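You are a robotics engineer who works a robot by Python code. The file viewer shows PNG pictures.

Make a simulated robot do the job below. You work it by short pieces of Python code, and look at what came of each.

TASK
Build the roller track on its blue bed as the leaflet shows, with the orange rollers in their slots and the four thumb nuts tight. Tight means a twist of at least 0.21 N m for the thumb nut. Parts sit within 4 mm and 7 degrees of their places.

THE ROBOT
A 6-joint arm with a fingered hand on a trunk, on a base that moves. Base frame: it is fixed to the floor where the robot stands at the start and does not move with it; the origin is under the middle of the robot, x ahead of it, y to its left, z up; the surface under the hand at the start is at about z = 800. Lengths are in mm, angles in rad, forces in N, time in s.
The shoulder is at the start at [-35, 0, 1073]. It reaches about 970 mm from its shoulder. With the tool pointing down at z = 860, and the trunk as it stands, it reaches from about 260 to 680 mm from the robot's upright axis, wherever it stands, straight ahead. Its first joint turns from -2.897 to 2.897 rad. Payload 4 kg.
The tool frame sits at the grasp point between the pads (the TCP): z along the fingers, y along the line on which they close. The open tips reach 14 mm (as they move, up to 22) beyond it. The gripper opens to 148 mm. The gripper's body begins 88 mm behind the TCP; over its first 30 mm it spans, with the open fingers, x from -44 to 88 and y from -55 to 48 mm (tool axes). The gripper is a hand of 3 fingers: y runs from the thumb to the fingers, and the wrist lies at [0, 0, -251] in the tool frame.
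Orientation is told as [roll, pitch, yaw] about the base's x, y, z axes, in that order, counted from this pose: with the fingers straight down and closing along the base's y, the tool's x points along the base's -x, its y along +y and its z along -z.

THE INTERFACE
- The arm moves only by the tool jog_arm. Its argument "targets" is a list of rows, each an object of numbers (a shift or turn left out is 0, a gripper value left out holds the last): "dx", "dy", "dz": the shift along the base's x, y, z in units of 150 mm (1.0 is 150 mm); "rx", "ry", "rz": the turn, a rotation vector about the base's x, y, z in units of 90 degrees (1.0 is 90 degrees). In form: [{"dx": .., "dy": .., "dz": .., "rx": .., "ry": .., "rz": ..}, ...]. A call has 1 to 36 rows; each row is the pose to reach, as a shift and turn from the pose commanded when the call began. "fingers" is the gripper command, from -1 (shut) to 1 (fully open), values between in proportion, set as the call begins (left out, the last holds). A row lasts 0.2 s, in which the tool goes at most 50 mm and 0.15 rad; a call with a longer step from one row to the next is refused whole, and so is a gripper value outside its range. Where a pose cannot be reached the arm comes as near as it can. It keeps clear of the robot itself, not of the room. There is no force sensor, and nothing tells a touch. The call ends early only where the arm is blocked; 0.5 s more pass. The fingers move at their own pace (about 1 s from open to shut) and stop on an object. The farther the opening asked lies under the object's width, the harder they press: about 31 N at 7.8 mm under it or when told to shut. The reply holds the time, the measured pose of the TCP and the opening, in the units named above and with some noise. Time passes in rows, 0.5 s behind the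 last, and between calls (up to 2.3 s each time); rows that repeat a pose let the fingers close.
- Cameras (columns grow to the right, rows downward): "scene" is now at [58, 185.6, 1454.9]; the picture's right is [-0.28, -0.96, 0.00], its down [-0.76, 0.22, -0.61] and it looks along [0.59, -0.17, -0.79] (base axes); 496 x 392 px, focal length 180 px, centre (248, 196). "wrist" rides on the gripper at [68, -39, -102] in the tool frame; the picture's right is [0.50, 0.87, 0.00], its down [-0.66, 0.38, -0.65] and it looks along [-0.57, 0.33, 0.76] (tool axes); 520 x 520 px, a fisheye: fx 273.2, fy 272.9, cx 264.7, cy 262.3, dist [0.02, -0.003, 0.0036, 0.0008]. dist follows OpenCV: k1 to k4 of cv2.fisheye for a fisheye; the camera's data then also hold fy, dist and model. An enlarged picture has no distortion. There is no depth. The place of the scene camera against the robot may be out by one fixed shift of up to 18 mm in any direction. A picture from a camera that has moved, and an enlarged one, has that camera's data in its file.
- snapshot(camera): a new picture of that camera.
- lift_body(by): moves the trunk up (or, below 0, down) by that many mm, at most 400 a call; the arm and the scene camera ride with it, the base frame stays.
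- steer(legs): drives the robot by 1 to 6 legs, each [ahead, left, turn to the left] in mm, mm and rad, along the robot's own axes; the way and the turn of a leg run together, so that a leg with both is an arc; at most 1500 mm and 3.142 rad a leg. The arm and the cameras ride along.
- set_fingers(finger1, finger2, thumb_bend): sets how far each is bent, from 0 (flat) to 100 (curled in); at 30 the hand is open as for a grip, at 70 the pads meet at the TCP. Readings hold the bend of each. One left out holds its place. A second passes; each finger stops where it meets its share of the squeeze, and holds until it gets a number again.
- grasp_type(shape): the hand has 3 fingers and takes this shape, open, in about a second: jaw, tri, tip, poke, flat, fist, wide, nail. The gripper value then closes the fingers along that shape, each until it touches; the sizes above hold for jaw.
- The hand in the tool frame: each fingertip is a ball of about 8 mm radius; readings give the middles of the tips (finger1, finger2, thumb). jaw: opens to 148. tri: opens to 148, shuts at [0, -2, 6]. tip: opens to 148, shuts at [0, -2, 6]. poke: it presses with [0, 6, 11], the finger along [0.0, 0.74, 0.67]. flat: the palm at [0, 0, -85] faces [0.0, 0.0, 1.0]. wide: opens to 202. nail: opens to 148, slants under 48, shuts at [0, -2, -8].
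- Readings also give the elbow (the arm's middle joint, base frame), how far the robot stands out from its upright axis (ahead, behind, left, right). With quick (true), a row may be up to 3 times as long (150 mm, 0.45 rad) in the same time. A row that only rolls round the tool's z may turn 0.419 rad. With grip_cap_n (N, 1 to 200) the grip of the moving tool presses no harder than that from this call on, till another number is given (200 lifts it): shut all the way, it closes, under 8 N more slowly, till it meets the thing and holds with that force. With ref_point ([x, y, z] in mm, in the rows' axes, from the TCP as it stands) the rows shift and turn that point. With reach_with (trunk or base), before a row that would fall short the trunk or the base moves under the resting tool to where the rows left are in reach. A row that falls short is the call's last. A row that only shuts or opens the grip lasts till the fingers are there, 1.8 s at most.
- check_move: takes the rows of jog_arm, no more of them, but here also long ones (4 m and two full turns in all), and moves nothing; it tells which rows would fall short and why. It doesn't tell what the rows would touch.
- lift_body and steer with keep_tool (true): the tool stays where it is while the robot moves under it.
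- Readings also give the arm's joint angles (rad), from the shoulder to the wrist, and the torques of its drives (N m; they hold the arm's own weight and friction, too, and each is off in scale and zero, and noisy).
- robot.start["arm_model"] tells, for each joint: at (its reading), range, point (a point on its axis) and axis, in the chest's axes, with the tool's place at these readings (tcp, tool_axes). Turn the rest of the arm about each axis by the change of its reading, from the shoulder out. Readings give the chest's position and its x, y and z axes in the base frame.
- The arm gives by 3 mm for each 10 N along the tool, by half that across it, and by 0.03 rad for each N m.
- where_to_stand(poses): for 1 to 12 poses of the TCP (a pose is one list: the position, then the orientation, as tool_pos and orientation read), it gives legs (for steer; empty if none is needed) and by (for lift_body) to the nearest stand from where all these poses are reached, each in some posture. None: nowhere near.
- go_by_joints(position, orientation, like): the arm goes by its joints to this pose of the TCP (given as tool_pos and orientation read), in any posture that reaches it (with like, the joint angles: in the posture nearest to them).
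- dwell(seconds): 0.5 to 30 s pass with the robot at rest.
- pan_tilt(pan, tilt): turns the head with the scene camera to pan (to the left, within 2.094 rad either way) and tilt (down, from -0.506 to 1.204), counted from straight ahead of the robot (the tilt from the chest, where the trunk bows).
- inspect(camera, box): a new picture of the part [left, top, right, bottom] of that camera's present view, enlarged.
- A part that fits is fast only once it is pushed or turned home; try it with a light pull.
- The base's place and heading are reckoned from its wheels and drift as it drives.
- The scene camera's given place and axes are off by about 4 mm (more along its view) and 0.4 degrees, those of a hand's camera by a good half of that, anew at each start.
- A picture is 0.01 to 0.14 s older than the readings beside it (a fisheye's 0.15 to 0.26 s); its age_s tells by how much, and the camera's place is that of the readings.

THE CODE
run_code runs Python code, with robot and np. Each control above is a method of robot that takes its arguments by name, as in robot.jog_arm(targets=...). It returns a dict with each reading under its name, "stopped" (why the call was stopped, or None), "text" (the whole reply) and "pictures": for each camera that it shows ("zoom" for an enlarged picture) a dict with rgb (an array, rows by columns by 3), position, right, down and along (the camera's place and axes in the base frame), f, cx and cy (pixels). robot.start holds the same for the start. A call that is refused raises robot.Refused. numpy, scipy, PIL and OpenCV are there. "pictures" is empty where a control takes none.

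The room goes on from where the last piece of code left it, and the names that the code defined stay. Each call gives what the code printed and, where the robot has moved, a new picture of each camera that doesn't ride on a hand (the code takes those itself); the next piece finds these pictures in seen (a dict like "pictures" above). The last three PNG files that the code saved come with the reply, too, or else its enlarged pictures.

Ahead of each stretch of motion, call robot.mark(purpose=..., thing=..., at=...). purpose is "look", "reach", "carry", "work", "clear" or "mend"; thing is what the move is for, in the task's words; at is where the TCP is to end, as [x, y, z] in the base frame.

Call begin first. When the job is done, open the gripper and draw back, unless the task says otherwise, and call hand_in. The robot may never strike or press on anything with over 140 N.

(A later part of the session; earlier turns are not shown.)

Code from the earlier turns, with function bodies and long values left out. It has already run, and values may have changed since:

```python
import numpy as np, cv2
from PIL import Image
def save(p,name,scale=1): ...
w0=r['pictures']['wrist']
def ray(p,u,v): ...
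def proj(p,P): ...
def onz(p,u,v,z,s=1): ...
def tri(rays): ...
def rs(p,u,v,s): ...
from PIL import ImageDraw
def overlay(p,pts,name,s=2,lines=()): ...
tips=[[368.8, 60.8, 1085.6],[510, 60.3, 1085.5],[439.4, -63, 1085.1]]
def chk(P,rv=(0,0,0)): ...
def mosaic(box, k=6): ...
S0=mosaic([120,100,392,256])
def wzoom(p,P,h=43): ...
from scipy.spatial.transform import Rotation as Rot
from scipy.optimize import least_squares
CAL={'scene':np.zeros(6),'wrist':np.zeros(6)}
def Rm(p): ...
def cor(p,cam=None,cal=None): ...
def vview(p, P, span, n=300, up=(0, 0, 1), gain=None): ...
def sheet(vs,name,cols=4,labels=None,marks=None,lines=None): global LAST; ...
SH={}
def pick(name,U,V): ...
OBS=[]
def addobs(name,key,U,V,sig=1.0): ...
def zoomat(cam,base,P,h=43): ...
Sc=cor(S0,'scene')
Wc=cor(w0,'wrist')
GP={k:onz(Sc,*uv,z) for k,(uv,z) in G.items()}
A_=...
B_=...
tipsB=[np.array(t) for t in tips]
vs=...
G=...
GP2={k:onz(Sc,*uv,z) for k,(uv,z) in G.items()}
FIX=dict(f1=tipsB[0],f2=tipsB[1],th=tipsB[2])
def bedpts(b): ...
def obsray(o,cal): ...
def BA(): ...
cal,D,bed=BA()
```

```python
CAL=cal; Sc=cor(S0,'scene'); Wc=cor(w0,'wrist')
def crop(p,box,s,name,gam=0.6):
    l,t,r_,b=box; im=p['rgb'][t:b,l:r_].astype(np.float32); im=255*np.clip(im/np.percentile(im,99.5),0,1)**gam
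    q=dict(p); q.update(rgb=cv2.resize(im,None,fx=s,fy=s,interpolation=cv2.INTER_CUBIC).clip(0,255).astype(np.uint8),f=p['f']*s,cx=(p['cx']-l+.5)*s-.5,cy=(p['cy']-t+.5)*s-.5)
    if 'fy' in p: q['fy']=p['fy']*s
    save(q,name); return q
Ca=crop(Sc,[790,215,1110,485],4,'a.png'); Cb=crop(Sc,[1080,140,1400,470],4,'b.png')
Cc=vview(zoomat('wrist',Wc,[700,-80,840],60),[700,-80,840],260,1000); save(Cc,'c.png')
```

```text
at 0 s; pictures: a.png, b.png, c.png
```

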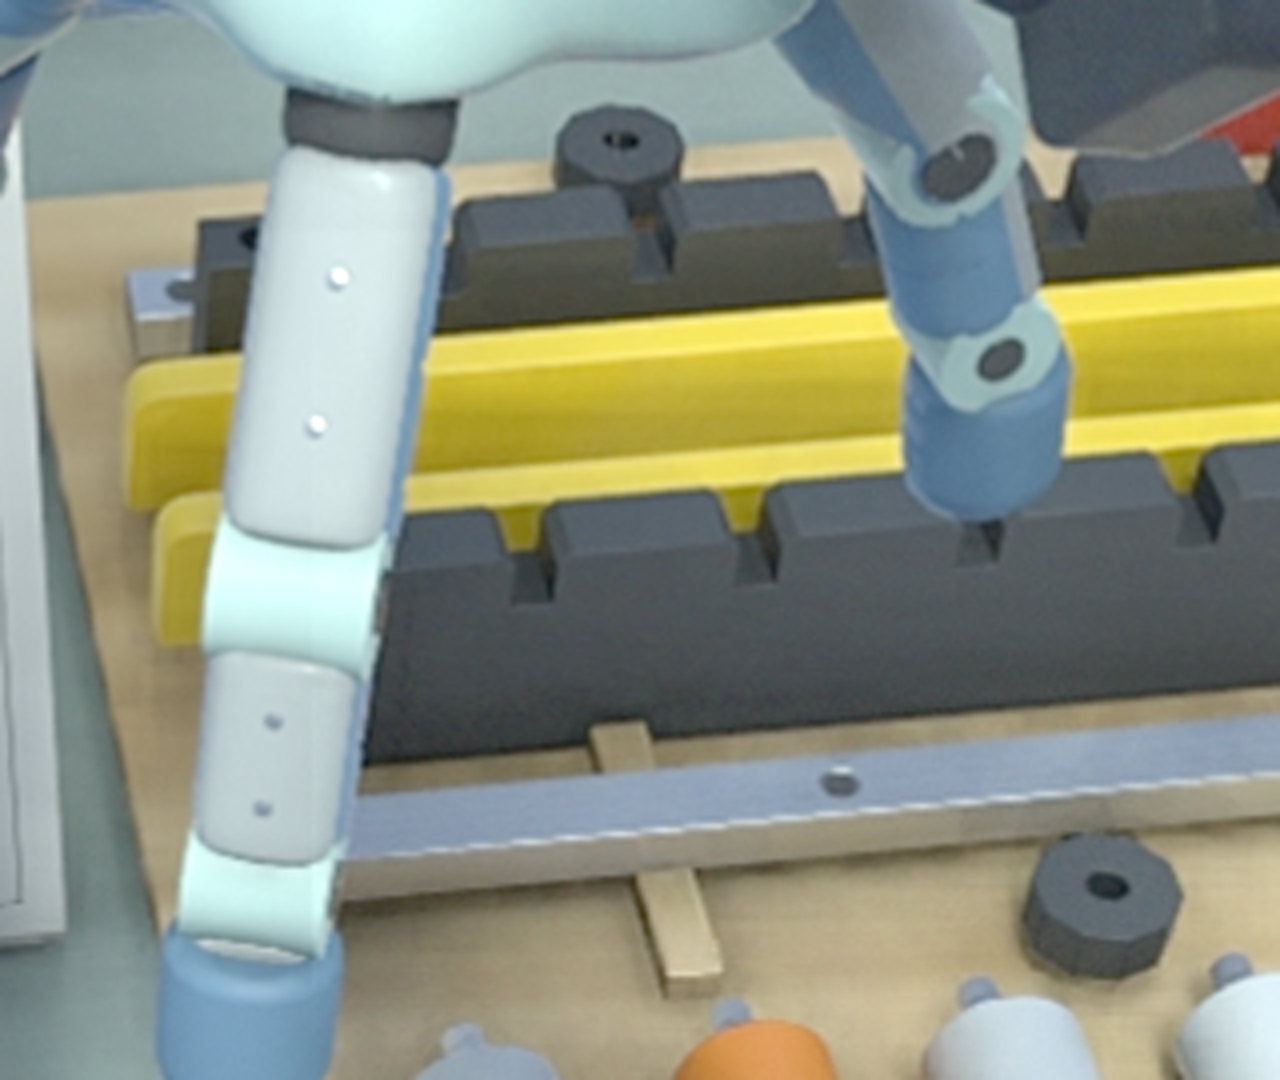

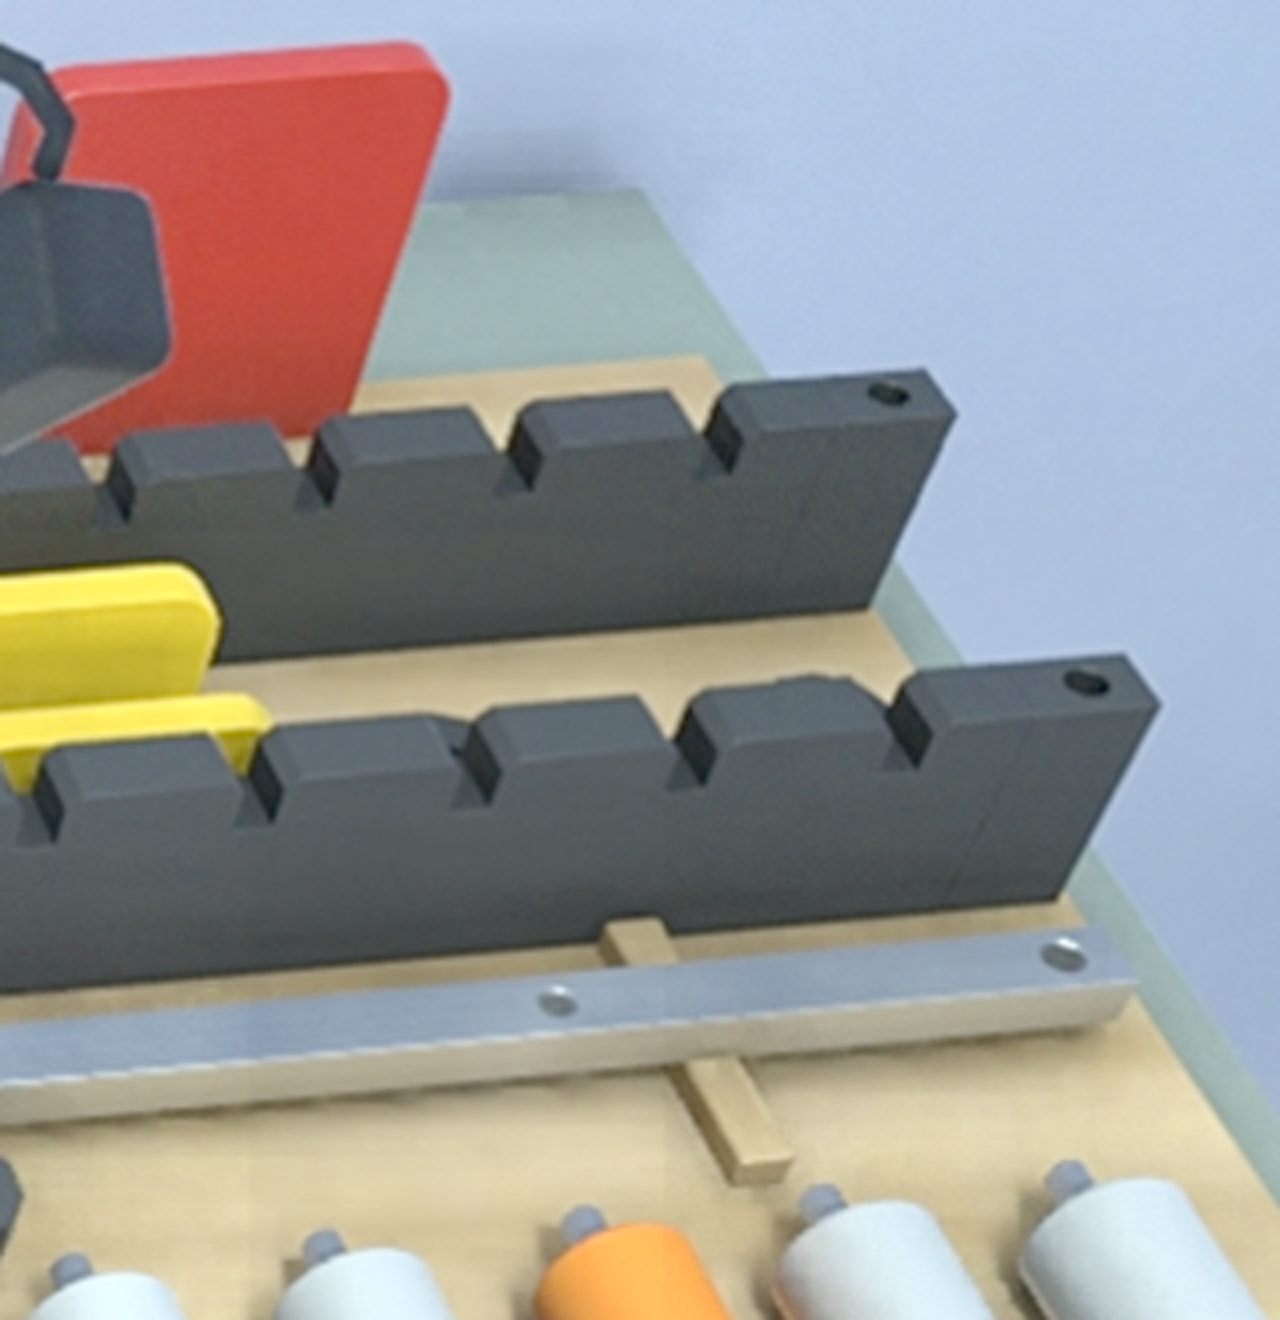

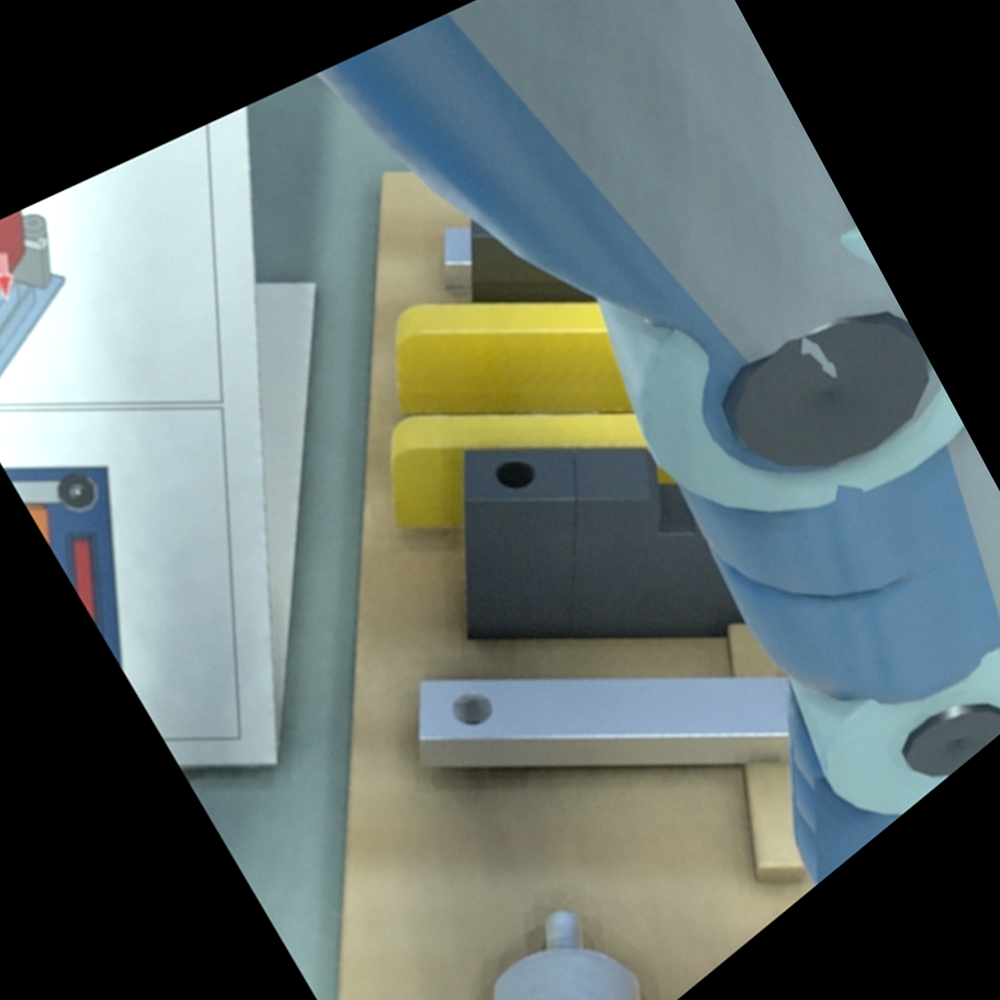

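```python
zt=809
def height(p,uv,foot):
    o,d=ray(p,*uv); t=np.dot(foot[:2]-o[:2],d[:2])/np.dot(d[:2],d[:2]); return o+t*d
TA=onz(Sc,885,703.5,zt); TB=onz(Sc,1526.5,634,zt); TC=onz(Cb,701,355,zt); TD=onz(Cc,383,172,zt); print(TA,TB,TC,TD)
ev=(TA-TB)/np.linalg.norm(TA-TB); eu=np.array([ev[1],-ev[0],0]); print('tray yaw',np.degrees(np.arctan2(eu[1],eu[0])))
def T(P): q=np.array(P)-TA; return np.array([q@eu,q@ev,P[2]])
print(T(TB),T(TC),T(TD))
f=onz(Cb,1056,899,zt); t=height(Cb,(1160,704),f); print('rail1 R foot',T(f),'top',T(t)); zr=t[2]
f=onz(Cb,868,609,zt); t=height(Cb,(957,412),f); print('rail2 R foot',T(f),'top',T(t))
f=onz(Cc,468,638,zt); t=height(Cc,(466,501),f); print('rail1 L foot',T(f),'top',T(t))
for nm,p,uv,z in [('r1Rback',Cb,(1125,653),zr),('r1Rh',Cb,(1087,683),zr),('r2Rh',Cb,(888,393),zr),('r2Rback',Cb,(923,367),zr),('r1Lh',Cc,(514,474),zr),('r1Lback',Cc,(465,451),zr),('r2Lback',Ca,(199,219),zr),('r2Lh',Ca,(258,237),zr),
  ('b1Lh',Cc,(472,709),828.8),('b1Lb',Cc,(421,682),828.8),('b1Lf',Cc,(420,739),828.8),('b1Rh',Cb,(1063,954),828.8),('b1h2',Cb,(557,1000),828.8),('b1h1',Ca,(840,781),828.8),('b2Lb',Ca,(127,272),828.8),('b2Lf',Ca,(133,320),828.8),('b2Lb',Cc,(446,228),828.8),
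  ('nutA',Ca,(1106,885),826),('nutB',Ca,(620,140),826),('nutCback',Cb,(400,712),826),('nutDback',Cb,(815,674),826),('nutBback',Ca,(618,105),826),('nutAback',Ca,(1102,833),826),('redfoot',Cb,(345,432),zt)]:
    P=onz(p,*uv,z); print(nm,P,T(P))
for uv in [(532,603),(755,584),(977,565),(1197,545)]: 
    o,d=ray(Ca,*uv); u0=T(onz(Cb,1056,899,zt))[0]; t=(u0-T(o)[0])/(d@eu); print('slot',T(o+t*d))
for uv in [(36,841),(254,823),(472,805),(688,786),(901,768)]: 
    o,d=ray(Cb,*uv); t=(u0-T(o)[0])/(d@eu); print('slot',T(o+t*d))
print('g1',T(onz(Cc,395,526,815)),T(onz(Ca,160,645,815)),tri([ray(Cc,397,526),ray(Ca,160,645)]))
print('g2',tri([ray(Cc,401,415),ray(Ca,130,510)]))
print('b2',tri([ray(Cc,446,228),ray(Ca,127,272)]))
for uv in [(956,668),(1033,660),(1104,653),(1176,645),(1247,637),(1322,630),(1390,622),(1461,615)]: print(T(onz(Sc,*uv,zt+17)))
for uv in [(906,476),(973,468),(1034,463),(1098,457),(1161,451),(1226,445),(1285,440),(1347,434)]: print(T(onz(Sc,*uv,zt+17)))
for uv in [(1612,727),(24,904),(1239,187)]: print('bench',onz(Sc,*uv,804),T(onz(Sc,*uv,804)))
```

```text
[402.21   9.53 809.  ] [ 324.86 -443.74  809.  ] [ 807.23 -527.26  809.  ] [885.66 -74.07 809.  ]
tray yaw -9.684767083753103
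[  -0.   -459.82  809.  ] [ 489.54 -461.    809.  ] [490.62  -1.08 809.  ]
rail1 R foot [ 287.82 -458.53  809.  ] top [ 287.84 -458.5   861.63]
rail2 R foot [ 389.1  -460.05  809.  ] top [ 389.24 -459.86  862.09]
rail1 L foot [287.62 -29.55 809.  ] top [287.62 -29.72 861.87]
r1Rback [ 625.35 -494.09  861.63] [ 304.68 -458.9   861.63]
r1Rh [ 619.16 -480.58  861.63] [ 296.31 -446.63  861.63]
r2Rh [ 719.75 -499.34  861.63] [ 398.61 -448.2   861.63]
r2Rback [ 725.96 -512.4   861.63] [ 406.93 -460.03  861.63]
r1Lh [687.84 -81.41 861.63] [296.86 -41.59 861.63]
r1Lback [697.93 -70.84 861.63] [305.02 -29.48 861.63]
r2Lback [798.34 -90.45 861.63] [407.3  -31.92 861.63]
r2Lh [ 788.52 -100.63  861.63] [399.34 -43.6  861.63]
b1Lh [642.92 -62.71 828.8 ] [249.43 -30.71 828.8 ]
b1Lb [653.31 -51.79 828.8 ] [257.83 -18.21 828.8 ]
b1Lf [636.38 -48.94 828.8 ] [240.67 -18.24 828.8 ]
b1Rh [ 576.26 -460.76  828.8 ] [ 250.68 -434.3   828.8 ]
b1h2 [ 594.59 -353.21  828.8 ] [ 250.66 -325.2   828.8 ]
b1h1 [ 625.34 -170.67  828.8 ] [ 250.26 -140.1   828.8 ]
b2Lb [826.64 -84.29 828.8 ] [434.16 -21.08 828.8 ]
b2Lf [809.7  -80.13 828.8 ] [416.76 -19.83 828.8 ]
b2Lb [827.33 -86.54 828.8 ] [435.22 -23.19 828.8 ]
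nutA [ 584.78 -210.78  826.  ] [ 217.02 -186.45  826.  ]
nutB [ 843.41 -212.09  826.  ] [ 472.19 -144.24  826.  ]
nutCback [ 689.52 -371.95  826.  ] [ 347.39 -327.71  826.  ]
nutDback [ 674.2  -466.32  826.  ] [ 348.16 -423.31  826.  ]
nutBback [ 856.37 -216.88  826.  ] [ 485.77 -146.78  826.  ]
nutAback [ 598.51 -216.62  826.  ] [ 231.54 -189.91  826.  ]
redfoot [ 804.93 -428.34  809.  ] [ 470.64 -363.88  809.  ]
slot [287.82 -81.97 850.06]
slot [ 287.82 -128.44  849.92]
slot [ 287.82 -175.03  849.8 ]
slot [ 287.82 -221.46  849.99]
slot [ 287.82 -220.99  851.1 ]
slot [ 287.82 -267.38  850.81]
slot [ 287.82 -314.12  850.51]
slot [ 287.82 -360.66  850.53]
slot [ 287.82 -406.94  850.35]
g1 [322.52  -9.63 815.  ] [323.98 -12.08 815.  ] (array([711.96, -54.09, 822.11]), [0.03, 0.03])
g2 (array([753.5 , -61.21, 823.31]), [0.37, 0.37])
b2 (array([837.35, -88.04, 820.52]), [0.18, 0.18])
[ 11.5 -49.5 826. ]
[  11.33 -102.72  826.  ]
[  10.88 -152.14  826.  ]
[  11.13 -202.93  826.  ]
[  11.48 -253.52  826.  ]
[  10.68 -306.97  826.  ]
[  11.28 -356.46  826.  ]
[  10.82 -408.07  826.  ]
[190.12 -50.89 826.  ]
[ 191.88 -104.4   826.  ]
[ 191.09 -152.98  826.  ]
[ 191.05 -204.52  826.  ]
[ 191.11 -255.7   826.  ]
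[ 190.97 -308.86  826.  ]
[ 190.37 -357.28  826.  ]
[ 190.53 -408.88  826.  ]
bench [ 247.34 -450.48  804.  ] [ -75.28 -479.51  804.  ]
bench [423.16 558.23 804.  ] [-71.66 544.4  804.  ]
bench [ 881.5  -556.97  804.  ] [ 567.75 -477.8   804.  ]
at 0 s; pictures: none, as the robot has not moved
```

```python
r=robot.inspect(camera='scene',box=[150,205,386,392]); Bz=cor(r['pictures']['zoom'],'scene'); save(Bz,'a.png',2.4)
r=robot.inspect(camera='scene',box=[330,100,496,290]); Bz2=cor(r['pictures']['zoom'],'scene'); save(Bz2,'b.png',2.4)
for x in (685,690,695,705,710,715,720,725):
    print(x,chk([x,0,850]).split('\n')[0])
for z in (815,900,960):
  for x in (690,705,720):
    print(x,z,chk([x,0,z]).split('\n')[0])
for P in ([0,690,850],[0,710,850],[0,730,850],[0,-700,850],[0,-720,850],[500,500,850],[500,-500,850]):
    print(P,chk(P).split('\n')[0])
```

```text
685 every row is in reach
690 every row is in reach
695 would fall short: row 1 (row 1: the arm is stretched; short by 8.0 mm and 0.0 rad; the last pose is in reach with the trunk moved by 50.0 mm; with reach_with the robot looks for a place from which the rows are in reach)
705 would fall short: row 1 (row 1: the arm is stretched; short by 22.0 mm and 0.0 rad; no clear posture reaches the last pose from here; it does with the base 100.0 mm ahead and 0.0 to the left; it does with the tool turned by [0.367, -0.367, 0.0] rad about the base axes; with reach_with the robot looks for a place from which the rows are in reach)
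710 would fall short: row 1 (row 1: the arm is stretched; short by 29.0 mm and 0.0 rad; no clear posture reaches the last pose from here; it does with the base 100.0 mm ahead and 0.0 to the left; it does with the tool turned by [0.367, -0.367, 0.0] rad about the base axes; with reach_with the robot looks for a place from which the rows are in reach)
715 would fall short: row 1 (row 1: the arm is stretched; short by 35.0 mm and 0.0 rad; no clear posture reaches the last pose from here; it does with the base 100.0 mm ahead and 0.0 to the left; it does with the tool turned by [0.367, -0.367, 0.0] rad about the base axes; with reach_with the robot looks for a place from which the rows are in reach)
720 would fall short: row 1 (row 1: the arm is stretched; short by 43.0 mm and 0.0 rad; no clear posture reaches the last pose from here; it does with the base 100.0 mm ahead and 0.0 to the left; it does with the tool turned by [0.367, -0.367, 0.0] rad about the base axes; with reach_with the robot looks for a place from which the rows are in reach)
725 would fall short: row 1 (row 1: the arm is stretched; short by 51.0 mm and 0.0 rad; no clear posture reaches the last pose from here; it does with the base 100.0 mm ahead and 0.0 to the left; it does with the tool turned by [0.0, -0.524, 0.0] rad about the base axes; with reach_with the robot looks for a place from which the rows are in reach)
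690 815 every row is in reach
705 815 would fall short: row 1 (row 1: the arm is stretched; short by 22.0 mm and 0.0 rad; no clear posture reaches the last pose from here; it does with the base 100.0 mm ahead and 0.0 to the left; it does with the tool turned by [0.367, -0.367, 0.0] rad about the base axes; with reach_with the robot looks for a place from which the rows are in reach)
720 815 would fall short: row 1 (row 1: the arm is stretched; short by 42.0 mm and 0.0 rad; no clear posture reaches the last pose from here; it does with the base 100.0 mm ahead and 0.0 to the left; it does with the tool turned by [0.367, -0.367, 0.0] rad about the base axes; with reach_with the robot looks for a place from which the rows are in reach)
690 900 would fall short: row 1 (row 1: the arm is stretched; short by 8.0 mm and 0.0 rad; the last pose is in reach with the trunk moved by 50.0 mm; with reach_with the robot looks for a place from which the rows are in reach)
705 900 would fall short: row 1 (row 1: the arm is stretched; short by 28.0 mm and 0.0 rad; no clear posture reaches the last pose from here; it does with the base 100.0 mm ahead and 0.0 to the left; it does with the tool turned by [0.367, -0.367, 0.0] rad about the base axes; with reach_with the robot looks for a place from which the rows are in reach)
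720 900 would fall short: row 1 (row 1: the arm is stretched; short by 48.0 mm and 0.0 rad; no clear posture reaches the last pose from here; it does with the base 100.0 mm ahead and 0.0 to the left; it does with the tool turned by [0.367, -0.367, 0.0] rad about the base axes; with reach_with the robot looks for a place from which the rows are in reach)
690 960 would fall short: row 1 (row 1: the arm is stretched; short by 20.0 mm and 0.0 rad; the last pose is in reach with the trunk moved by 50.0 mm; with reach_with the robot looks for a place from which the rows are in reach)
705 960 would fall short: row 1 (row 1: the arm is stretched; short by 39.0 mm and 0.0 rad; no clear posture reaches the last pose from here; it does with the base 100.0 mm ahead and 0.0 to the left; it does with the tool turned by [0.367, -0.367, 0.0] rad about the base axes; with reach_with the robot looks for a place from which the rows are in reach)
720 960 would fall short: row 1 (row 1: the arm is stretched; short by 56.0 mm and 0.0 rad; no clear posture reaches the last pose from here; it does with the base 100.0 mm ahead and 0.0 to the left; it does with the tool turned by [0.0, -0.524, 0.0] rad about the base axes; with reach_with the robot looks for a place from which the rows are in reach)
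[0, 690, 850] every row is in reach
[0, 710, 850] every row is in reach
[0, 730, 850] would fall short: row 1 (row 1: the arm is stretched; short by 7.0 mm and 0.0 rad; no clear posture reaches the last pose from here; it does with the base 71.0 mm ahead and 71.0 to the left; it does with the tool turned by [0.262, 0.0, 0.0] rad about the base axes; with reach_with the robot looks for a place from which the rows are in reach)
[0, -700, 850] would fall short: row 1 (row 1: joint 6 at its end (1 is at the shoulder); short by 208.0 mm and 0.017 rad; the last pose is in reach with the trunk moved by -150.0 mm; with reach_with the robot looks for a place from which the rows are in reach)
[0, -720, 850] would fall short: row 1 (row 1: joint 6 at its end (1 is at the shoulder); short by 212.0 mm and 0.017 rad; no clear posture reaches the last pose from here; it does with the base 71.0 mm ahead and -71.0 to the left; it does with the tool turned by [-0.524, 0.0, 0.0] rad about the base axes; with reach_with the robot looks for a place from which the rows are in reach)
[500, 500, 850] would fall short: row 1 (row 1: the arm is stretched; short by 13.0 mm and 0.0 rad; the last pose is in reach with the trunk moved by 50.0 mm; with reach_with the robot looks for a place from which the rows are in reach)
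[500, -500, 850] would fall short: row 1 (row 1: the arm is stretched; short by 13.0 mm and 0.0 rad; the last pose is in reach with the trunk moved by 50.0 mm; with reach_with the robot looks for a place from which the rows are in reach)
at 0 s; pictures: scene, a.png, b.png
```

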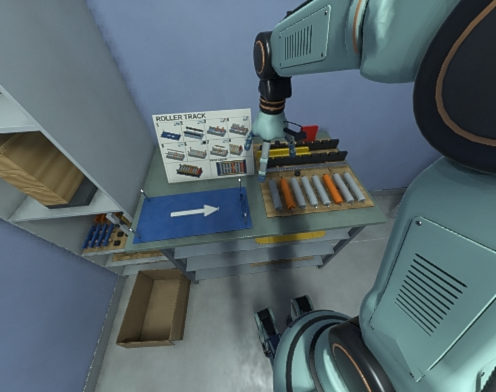

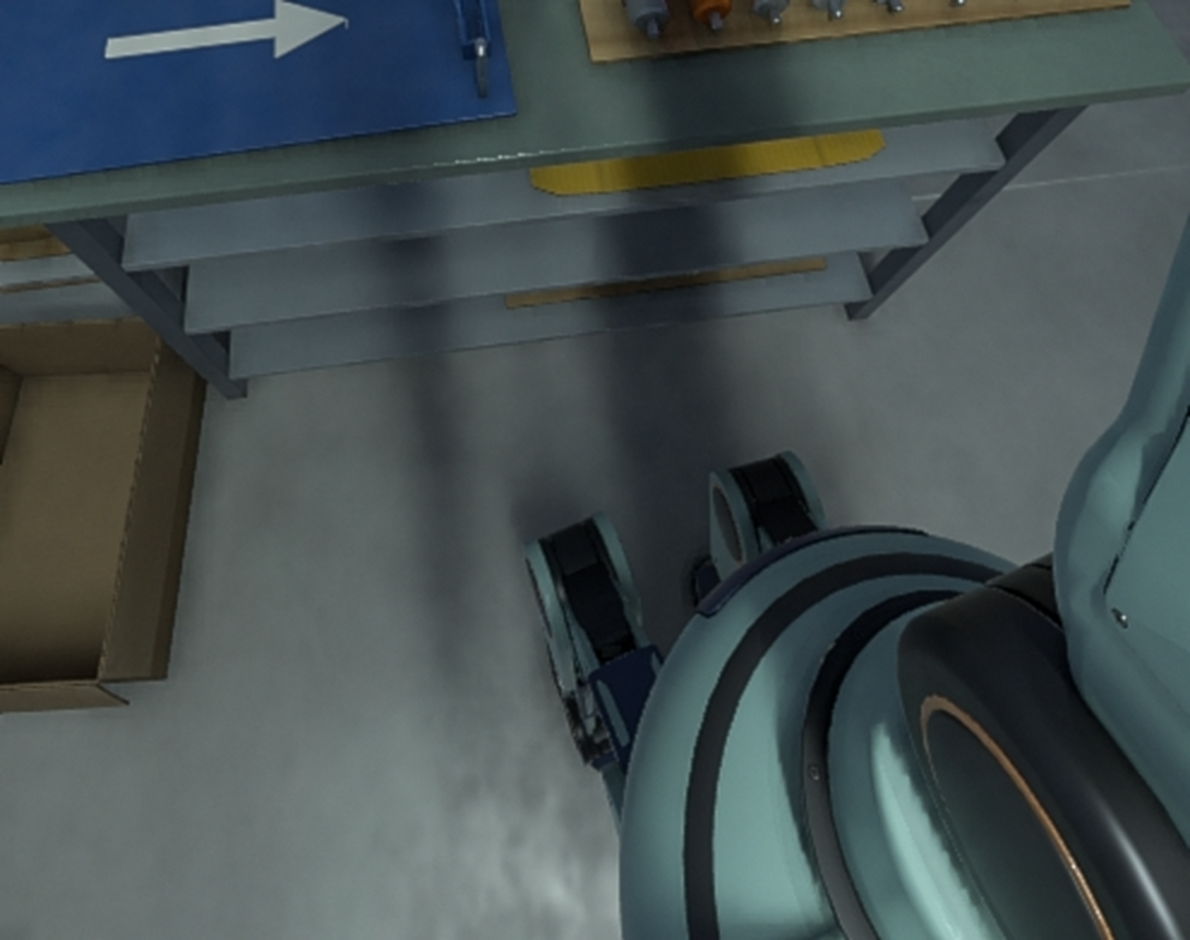

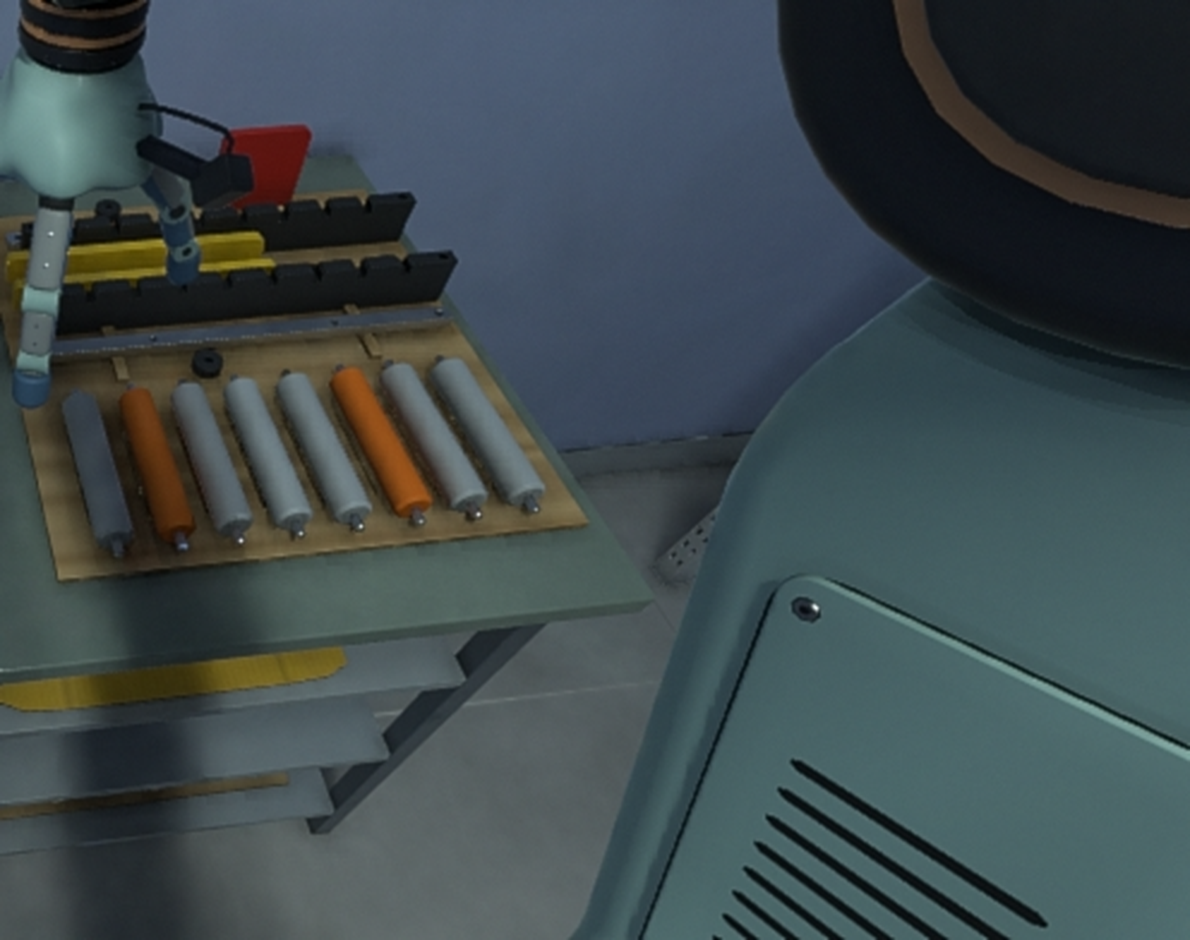

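```python
for nm,uv in dict(legL=(227,398),legL2=(245,397),legR=(850,319),legR2=(868,318),boxc=(167,679),boxc2=(207,385)).items(): P=onz(Bz,*uv,0,2.4); print(nm,P,T(P))
uL=T(onz(Bz,245,397,0,2.4))[0]
for uv in [(123,268),(186,333),(231,379),(1004,165),(927,243),(871,299)]:
    o,d=rs(Bz,*uv,2.4); t=(uL-T(o)[0])/(d@eu); print('shelf',T(o+t*d))
for z in (200,300,400,500,600): print(z,'knees',onz(Bz,568,521,z,2.4),onz(Bz,752,458,z,2.4))
for z in (700,800,900,1000): print(z,'drum',[onz(Bz,*uv,z,2.4) for uv in [(620,850),(700,610),(860,527)]])
print(T([0,0,0]))
for P in ([690,0,850],[660,0,850],[670,0,850],[680,0,850],[730,0,850],[735,0,850],[700,-300,850],[720,-300,850],[730,-300,850],[700,-450,850],[720,-450,850],[760,300,850],[800,300,850],[800,150,850],[780,150,850]):
    print(P,robot.where_to_stand(poses=[P+[0,0,0]])['text'].replace('\n',' '))
```

```text
legL [463.48 491.78   0.  ] [-20.74 485.68   0.  ]
legL2 [457.28 466.29   0.  ] [-22.56 459.51   0.  ]
legR [ 302.38 -437.19    0.  ] [ -23.26 -457.15    0.  ]
legR2 [ 295.82 -464.29    0.  ] [ -25.17 -484.97    0.  ]
boxc [159.77 598.6    0.  ] [-338.09  539.89    0.  ]
boxc2 [489.77 518.24   0.  ] [  0.73 516.19   0.  ]
shelf [-22.56 455.1  549.95]
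shelf [-22.56 455.3  325.89]
shelf [-22.56 455.01 104.81]
shelf [ -22.56 -457.31  543.89]
shelf [ -22.56 -459.22  316.77]
shelf [ -22.56 -459.86   93.68]
200 knees [159.47  81.41 200.  ] [ 157.49 -153.48  200.  ]
300 knees [151.15  90.07 300.  ] [ 149.33 -125.89  300.  ]
400 knees [142.84  98.73 400.  ] [141.17 -98.3  400.  ]
500 knees [134.52 107.39 500.  ] [133.02 -70.7  500.  ]
600 knees [126.2  116.05 600.  ] [124.86 -43.11 600.  ]
700 drum [array([-45.94, 149.95, 700.  ]), array([ 45.5 ,  57.59, 700.  ]), array([ 56.91, -68.03, 700.  ])]
800 drum [array([-32.14, 155.2 , 800.  ]), array([ 46.96,  75.32, 800.  ]), array([ 56.83, -33.34, 800.  ])]
900 drum [array([-18.34, 160.46, 900.  ]), array([ 48.42,  93.04, 900.  ]), array([ 56.74,   1.34, 900.  ])]
1000 drum [array([  -4.53,  165.71, 1000.  ]), array([  49.87,  110.76, 1000.  ]), array([  56.66,   36.02, 1000.  ])]
[-394.88  -77.06    0.  ]
[690, 0, 850] legs: [[75.0, 0.0, 0.0]] by: 0.0
[660, 0, 850] legs: [[75.0, 0.0, 0.0]] by: 0.0
[670, 0, 850] legs: [[75.0, 0.0, 0.0]] by: 0.0
[680, 0, 850] legs: [[75.0, 0.0, 0.0]] by: 0.0
[730, 0, 850] legs: [[75.0, 0.0, 0.0], [0.0, 0.0, -0.524]] by: 0.0
[735, 0, 850] legs: [[75.0, 0.0, 0.0], [0.0, 0.0, -1.047]] by: 0.0
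[700, -300, 850] legs: [[375.0, -750.0, 0.0]] by: 0.0
[720, -300, 850] legs: [[450.0, -750.0, 0.0]] by: 0.0
[730, -300, 850] legs: [[450.0, -750.0, 0.0]] by: 0.0
[700, -450, 850] legs: [[300.0, -750.0, 0.0]] by: 0.0
[720, -450, 850] legs: [[300.0, -750.0, 0.0]] by: 0.0
[760, 300, 850] legs: [[75.0, 225.0, 0.0], [0.0, 0.0, -1.571]] by: 0.0
[800, 300, 850] legs: None by: None
[800, 150, 850] legs: None by: None
[780, 150, 850] legs: None by: None
at 0 s; pictures: scene
```

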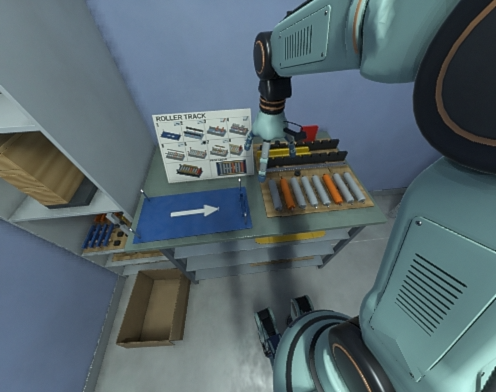

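```python
AM=robot.start['arm_model']; JI=[0,1,3,4,5,6]
def fk(q,cp,cA):
    # q: 7 readings; cp chest position; cA rows = chest axes
    R=np.eye(3); t=np.zeros(3); pts=[]
    for i in range(7):
        pts.append(R@np.array(AM['point'][i])+t)
        a=np.array(AM['axis'][i])
        if np.linalg.norm(a)<.5: continue
        Ri=Rot.from_rotvec(a/np.linalg.norm(a)*(q[i]-AM['at'][i])).as_matrix(); p=np.array(AM['point'][i])
        t=t+R@(p-Ri@p); R=R@Ri
    C=np.array(cA).T; tcp=R@np.array(AM['tcp'])+t; Rt=R@np.array(AM['tool_axes']).T
    return cp+C@tcp, C@Rt, [cp+C@p for p in pts]
R0=np.diag([-1.,1,-1])
def Rtool(rpy): return Rot.from_euler('xyz',rpy).as_matrix()@R0
cp0=np.array(robot.start['chest position']); cA0=np.array(robot.start['chest axes']); q0=np.array(robot.start['joint angles'])
print(fk(q0,cp0,cA0))
def ik(P,R,cp,cA,qs=None):
    qs=q0 if qs is None else qs
    def res(x):
        q=np.zeros(7); q[JI]=x; p,Rr,_=fk(q,cp,cA); return np.r_[p-P,300*Rot.from_matrix(Rr@R.T).as_rotvec(),0.01*(x-qs[JI])]
    s=least_squares(res,qs[JI]); q=np.zeros(7); q[JI]=s.x; return q,np.linalg.norm(s.fun[:6])
def caps(q,cp,cA):
    p,R,J=fk(q,cp,cA); return [(J[1],J[3],68),(J[3],J[4],55),(J[4],J[5],42),(J[5],p-R[:,2]*130,36),(p-R[:,2]*120,p-R[:,2]*110,48),(p+R@[68,-39,-110],p+R@[50,-30,-120],22)]
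def segd(a,b,c,d):
    s=np.linspace(0,1,40)[:,None]; A=a+(b-a)*s; v=d-c; t=np.clip((A-c)@v/(v@v),0,1)[:,None]; return np.min(np.linalg.norm(A-(c+t*v),axis=1))
def clear(cam,P,cs): return min(segd(a,b,cam,np.array(P,float))-r for a,b,r in cs)
s0=cor(robot.start['pictures']['scene'],'scene'); im=Image.fromarray(s0['rgb']).resize((992,784)); d=ImageDraw.Draw(im)
for a,b,r in caps(q0,cp0,cA0):
    for s in np.linspace(0,1,5):
        c=a+(b-a)*s; v=c-s0['position']; n=np.linalg.norm(v); v/=n; e1=np.cross(v,[0,0,1.]); e1/=np.linalg.norm(e1); e2=np.cross(v,e1); al=np.arcsin(r/n)
        Q=[s0['position']+100*(np.cos(al)*v+np.sin(al)*(np.cos(t)*e1+np.sin(t)*e2)) for t in np.linspace(0,6.284,40)]
        Q=[x for x in Q if (x-s0['position'])@s0['along']>10]
        if len(Q)>1: d.line([tuple(2*proj(s0,x)) for x in Q],fill=(255,0,0))
im.save('a.png')
for P,rz in (([250,0,900],0),([230,0,900],0),([210,0,900],0),([190,150,900],0),([200,300,900],0),([150,400,900],0),([250,400,960],90),([200,-100,900],0)):
    print(P,chk(P,(0,0,rz)).split('\n')[0])
```

```text
(array([ 439.34,   19.57, 1091.79]), array([[-1., -0.,  0.],
       [-0.,  1., -0.],
       [-0., -0., -1.]]), [array([-63.47,   0.8 , 907.34]), array([ -35.23,    0.8 , 1072.44]), array([  -5.19,    1.3 , 1180.72]), array([ 101.32,    4.21, 1423.11]), array([ 218.16,    9.4 , 1421.63]), array([ 439.26,   19.79, 1342.49]), array([ 439.27,   19.73, 1272.49])])
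[250, 0, 900] every row is in reach
[230, 0, 900] every row is in reach
[210, 0, 900] would fall short: row 1 (row 1: joint 3 at its end (1 is at the shoulder); short by 23.0 mm and 0.0 rad; the last pose is in reach with the trunk moved by -50.0 mm; with reach_with the robot looks for a place from which the rows are in reach)
[190, 150, 900] every row is in reach
[200, 300, 900] every row is in reach
[150, 400, 900] every row is in reach
[250, 400, 960] every row is in reach
[200, -100, 900] would fall short: row 1 (row 1: joint 3 at its end (1 is at the shoulder); short by 16.0 mm and 0.0 rad; the last pose is in reach with the trunk moved by -50.0 mm; with reach_with the robot looks for a place from which the rows are in reach)
at 0 s; pictures: scene, a.png
```

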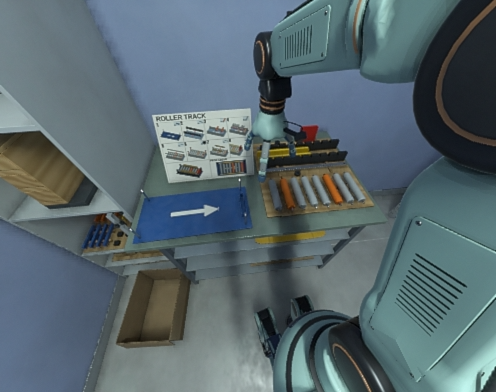

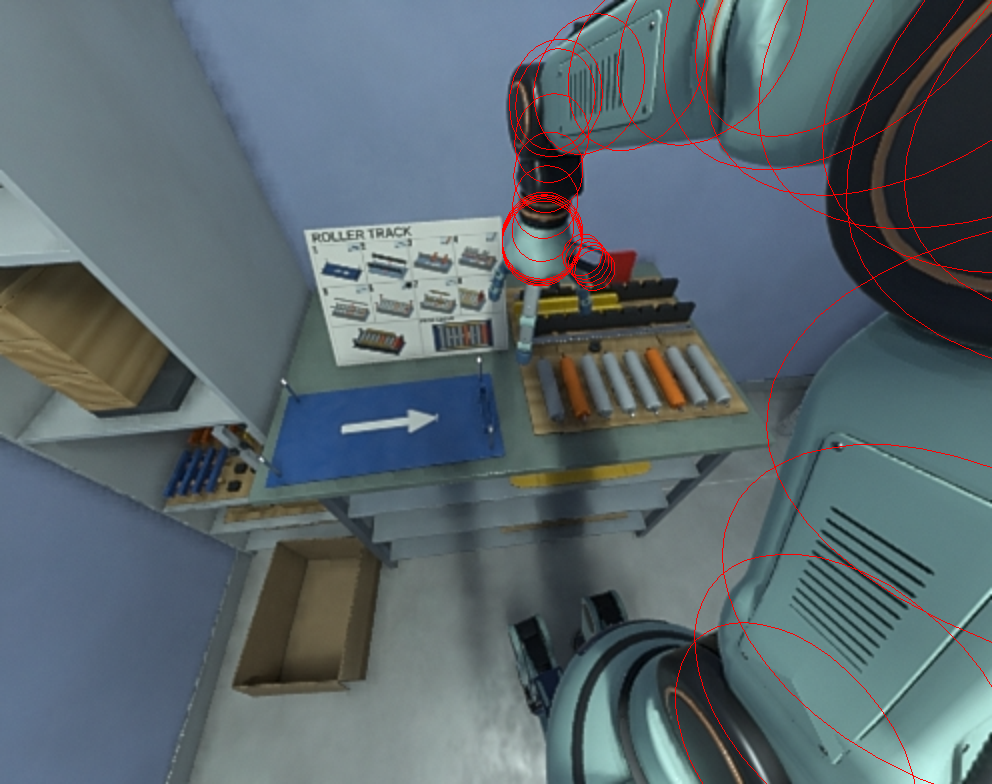

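```python
tyaw=np.arctan2(eu[1],eu[0])
def Tb(u,v,z): return np.array([*(TA[:2]+u*eu[:2]+v*ev[:2]),z])
def Rz(a): return Rot.from_euler('z',a).as_matrix()
def stand(u0,v0,psi):
    o=Tb(u0,v0,0); Rb=Rz(tyaw+np.radians(psi)); return o+Rb@cp0,(Rb@cA0.T).T,o+Rb@Sc['position'],Rb
ST={i:D['s%dt'%i] for i in (1,2,3,4)}; print({i:T(ST[i]) for i in ST})
parts=dict(rail1=(296,-244,850),rail2=(398,-246,850),bar2=(435,-235,822),nutB=(472,-144,820),nutD=(333,-420,820),red=(475,-315,900),g2=(372,-150,850))
for st in [(-230,-70,0),(-240,-70,30),(-250,-70,40),(-230,0,0),(-240,0,25),(-260,100,0),(-260,100,20),(-280,200,0),(-300,295,0)]:
    cp,cA,cam,Rb=stand(*st); sh=cp+cA.T@[30,0,0]; out=[]
    for a,b in((1,2),(4,3)):
        P=(ST[a]+ST[b])/2+[0,0,45]; q,e=ik(P,Rtool([0,0,tyaw+np.pi/2]),cp,cA); cs=caps(q,cp,cA); out+=[round(clear(cam,ST[a],cs)),round(clear(cam,ST[b],cs))]
    print(st,'clear s1 s2 s4 s3',out,'studs r',[round(np.linalg.norm((ST[i]-sh)[:2])) for i in ST],{k:round(np.linalg.norm((Tb(*p)-sh)[:2])) for k,p in parts.items()})
r=robot.inspect(camera='scene',box=[20,60,220,280]); Bz3=cor(r['pictures']['zoom'],'scene'); save(Bz3,'a.png',2.4)
```

```text
{1: array([-29.76, 494.64, 888.81]), 2: array([-19.85,  91.67, 888.81]), 3: array([156.99,  96.02, 888.81]), 4: array([147.08, 498.99, 888.81])}
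(-230, -70, 0) clear s1 s2 s4 s3 [17, -8, 50, -13] studs r [611, 293, 453, 702] {'rail1': 588, 'rail2': 686, 'bar2': 720, 'nutB': 741, 'nutD': 693, 'red': 780, 'g2': 642}
(-240, -70, 30) clear s1 s2 s4 s3 [72, 36, 102, 8] studs r [630, 308, 465, 720] {'rail1': 588, 'rail2': 688, 'bar2': 721, 'nutB': 745, 'nutD': 690, 'red': 780, 'g2': 646}
(-250, -70, 40) clear s1 s2 s4 s3 [80, 36, 110, 6] studs r [637, 316, 473, 728] {'rail1': 593, 'rail2': 693, 'bar2': 727, 'nutB': 751, 'nutD': 693, 'red': 785, 'g2': 652}
(-230, 0, 0) clear s1 s2 s4 s3 [35, 0, 65, 8] studs r [547, 262, 433, 647] {'rail1': 612, 'rail2': 708, 'bar2': 739, 'nutB': 751, 'nutD': 731, 'red': 805, 'g2': 655}
(-240, 0, 25) clear s1 s2 s4 s3 [86, 50, 106, 17] studs r [564, 274, 443, 663] {'rail1': 613, 'rail2': 709, 'bar2': 741, 'nutB': 756, 'nutD': 729, 'red': 806, 'g2': 658}
(-260, 100, 0) clear s1 s2 s4 s3 [78, 22, 91, 24] studs r [475, 276, 452, 595] {'rail1': 684, 'rail2': 775, 'bar2': 804, 'nutB': 805, 'nutD': 816, 'red': 875, 'g2': 713}
(-260, 100, 20) clear s1 s2 s4 s3 [108, 59, 116, 22] studs r [484, 274, 450, 602] {'rail1': 677, 'rail2': 768, 'bar2': 797, 'nutB': 800, 'nutD': 807, 'red': 868, 'g2': 707}
(-280, 200, 0) clear s1 s2 s4 s3 [114, 32, 111, 31] studs r [410, 315, 484, 550] {'rail1': 756, 'rail2': 842, 'bar2': 868, 'nutB': 859, 'nutD': 898, 'red': 944, 'g2': 772}
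(-300, 295, 0) clear s1 s2 s4 s3 [121, 48, 123, 28] studs r [364, 376, 531, 523] {'rail1': 831, 'rail2': 912, 'bar2': 935, 'nutB': 919, 'nutD': 979, 'red': 1015, 'g2': 836}
at 0 s; pictures: a.png
```

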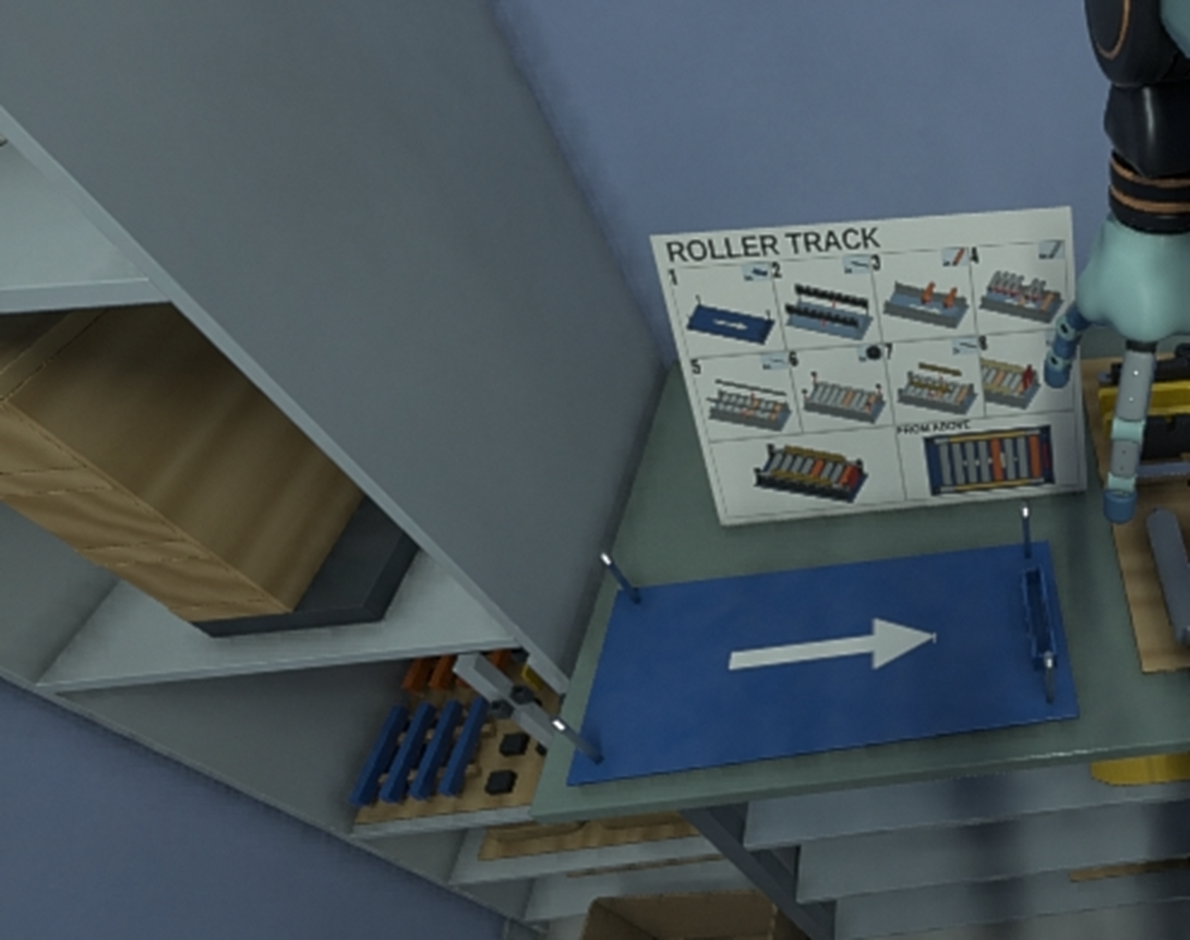

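```python
def onu(p,uv,u0,s=1): o,d=rs(p,*uv,s); return o+d*(u0-T(o)[0])/(d@eu)
def onv(p,uv,v0,s=1): o,d=rs(p,*uv,s); return o+d*(v0-T(o)[1])/(d@ev)
a=onz(Sc,291,496,806); b=onz(Sc,805,448,806); print('leaflet bottom',T(a),T(b))
print('leaflet top',T(onv(Sc,(192,91),T(a)[1])),T(onv(Sc,(783,50),T(b)[1])))
for uw in (570,590,620):
    P=onu(Bz3,(520,50),uw,2.4); print('cabinet back',T(P),'front edge',T(onv(Bz3,(170,290),T(P)[1],2.4)),T(onv(Bz3,(560,690),T(P)[1],2.4)))
print('wall foot',T(onz(Bz2,660,470,0,2.4)), T(onz(Bz3,510,925,0,2.4)))
```

```text
leaflet bottom [249.04 432.33 806.  ] [249.79  19.55 806.  ]
leaflet top [ 397.01  432.33 1060.89] [ 395.83   19.55 1062.26]
cabinet back [ 570.    548.09 1169.33] front edge [  58.1   548.09 1217.35] [ 47.1  548.09 813.52]
cabinet back [ 590.    557.22 1163.57] front edge [  67.22  557.22 1212.6 ] [ 55.99 557.22 800.2 ]
cabinet back [ 620.    570.91 1154.92] front edge [  80.9   570.91 1205.49] [ 69.33 570.91 780.21]
wall foot [  583.47 -1417.61     0.  ] [ 103.77 1059.54    0.  ]
at 0 s; pictures: none, as the robot has not moved
```

```python
def show(r,keys=('stopped','time','tool_pos','orientation','gripper_width')): print({k:r.get(k) for k in keys})
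robot.mark(purpose='reach',thing='first side rail',at=Tb(296,-244,850).round().tolist())
r=robot.lift_body(by=70); print(r['text']); RD=r
VIEW=1
def snap(cam):
    p=robot.snapshot(camera=cam)['pictures'][cam]; p['view']=VIEW; return cor(p,cam)
W1=snap('wrist'); S1=snap('scene'); print(W1['raw'],S1['raw'])
Bz1=cor(robot.inspect(camera='scene',box=[150,205,386,392])['pictures']['zoom'],'scene'); save(Bz1,'a.png',2.4)
names=['c2','c3','c4','tip','a1','a2','t1','t2','s2t','s3t','trA','nutA','bh2','b1R','lf1i','lf2i']
sheet([vview(zoomat('wrist',W1,D[k]),D[k],20) for k in names],'b.png',labels=names)
names2=['c1','c2','c3','c4','tip','a1','t1','s1t','s2t','s3t','s4t','trA','nutA','bh2','lf1i','lf2i']
sheet([vview(zoomat('scene',S1,D[k]),D[k],20) for k in names2],'c.png',labels=names2)
```

```text
time: 1.4
tool_pos: [439.0, 19.9, 1161.0]
orientation: [-0.001, -0.003, 0.0]
gripper_width: 147.9
shape: jaw
bend: [30.0, 30.0, 30.0]
fingertips: [[70.9, 41.2, 5.8], [-70.3, 40.7, 5.9], [0.3, -82.6, 6.3]]
joint angles: [-0.044, 0.12, 0.0, 1.723, -0.005, 1.19, -1.525]
joint torques: [-0.42, -14.12, -0.02, -6.74, -0.06, 0.11, -0.04]
elbow: [102.3, 3.9, 1505.2]
trunk travel left (down, up): [-295.0, 22.0]
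robot x, y, heading: [-0.6, -1.1, 0.002]
stands out: [521.0, 261.0, 351.0, 260.0]
chest position: [-47.1, -0.0, 1150.9]
chest axes: [[0.9944, 0.0, -0.1058], [0.0, 1.0, 0.0], [0.1058, 0.0, 0.9944]]
head pan, tilt: [-0.286, 0.913]
(array([ 369.3,  -19.5, 1262.8]), array([[-0.5 ,  0.65,  0.57],
       [ 0.87,  0.38,  0.33],
       [-0.  ,  0.66, -0.76]])) (array([  52.5,  185.7, 1529.6]), array([[-0.28, -0.76,  0.59],
       [-0.96,  0.22, -0.17],
       [-0.  , -0.61, -0.79]]))
at 1 s; pictures: scene, a.png, b.png, c.png
```

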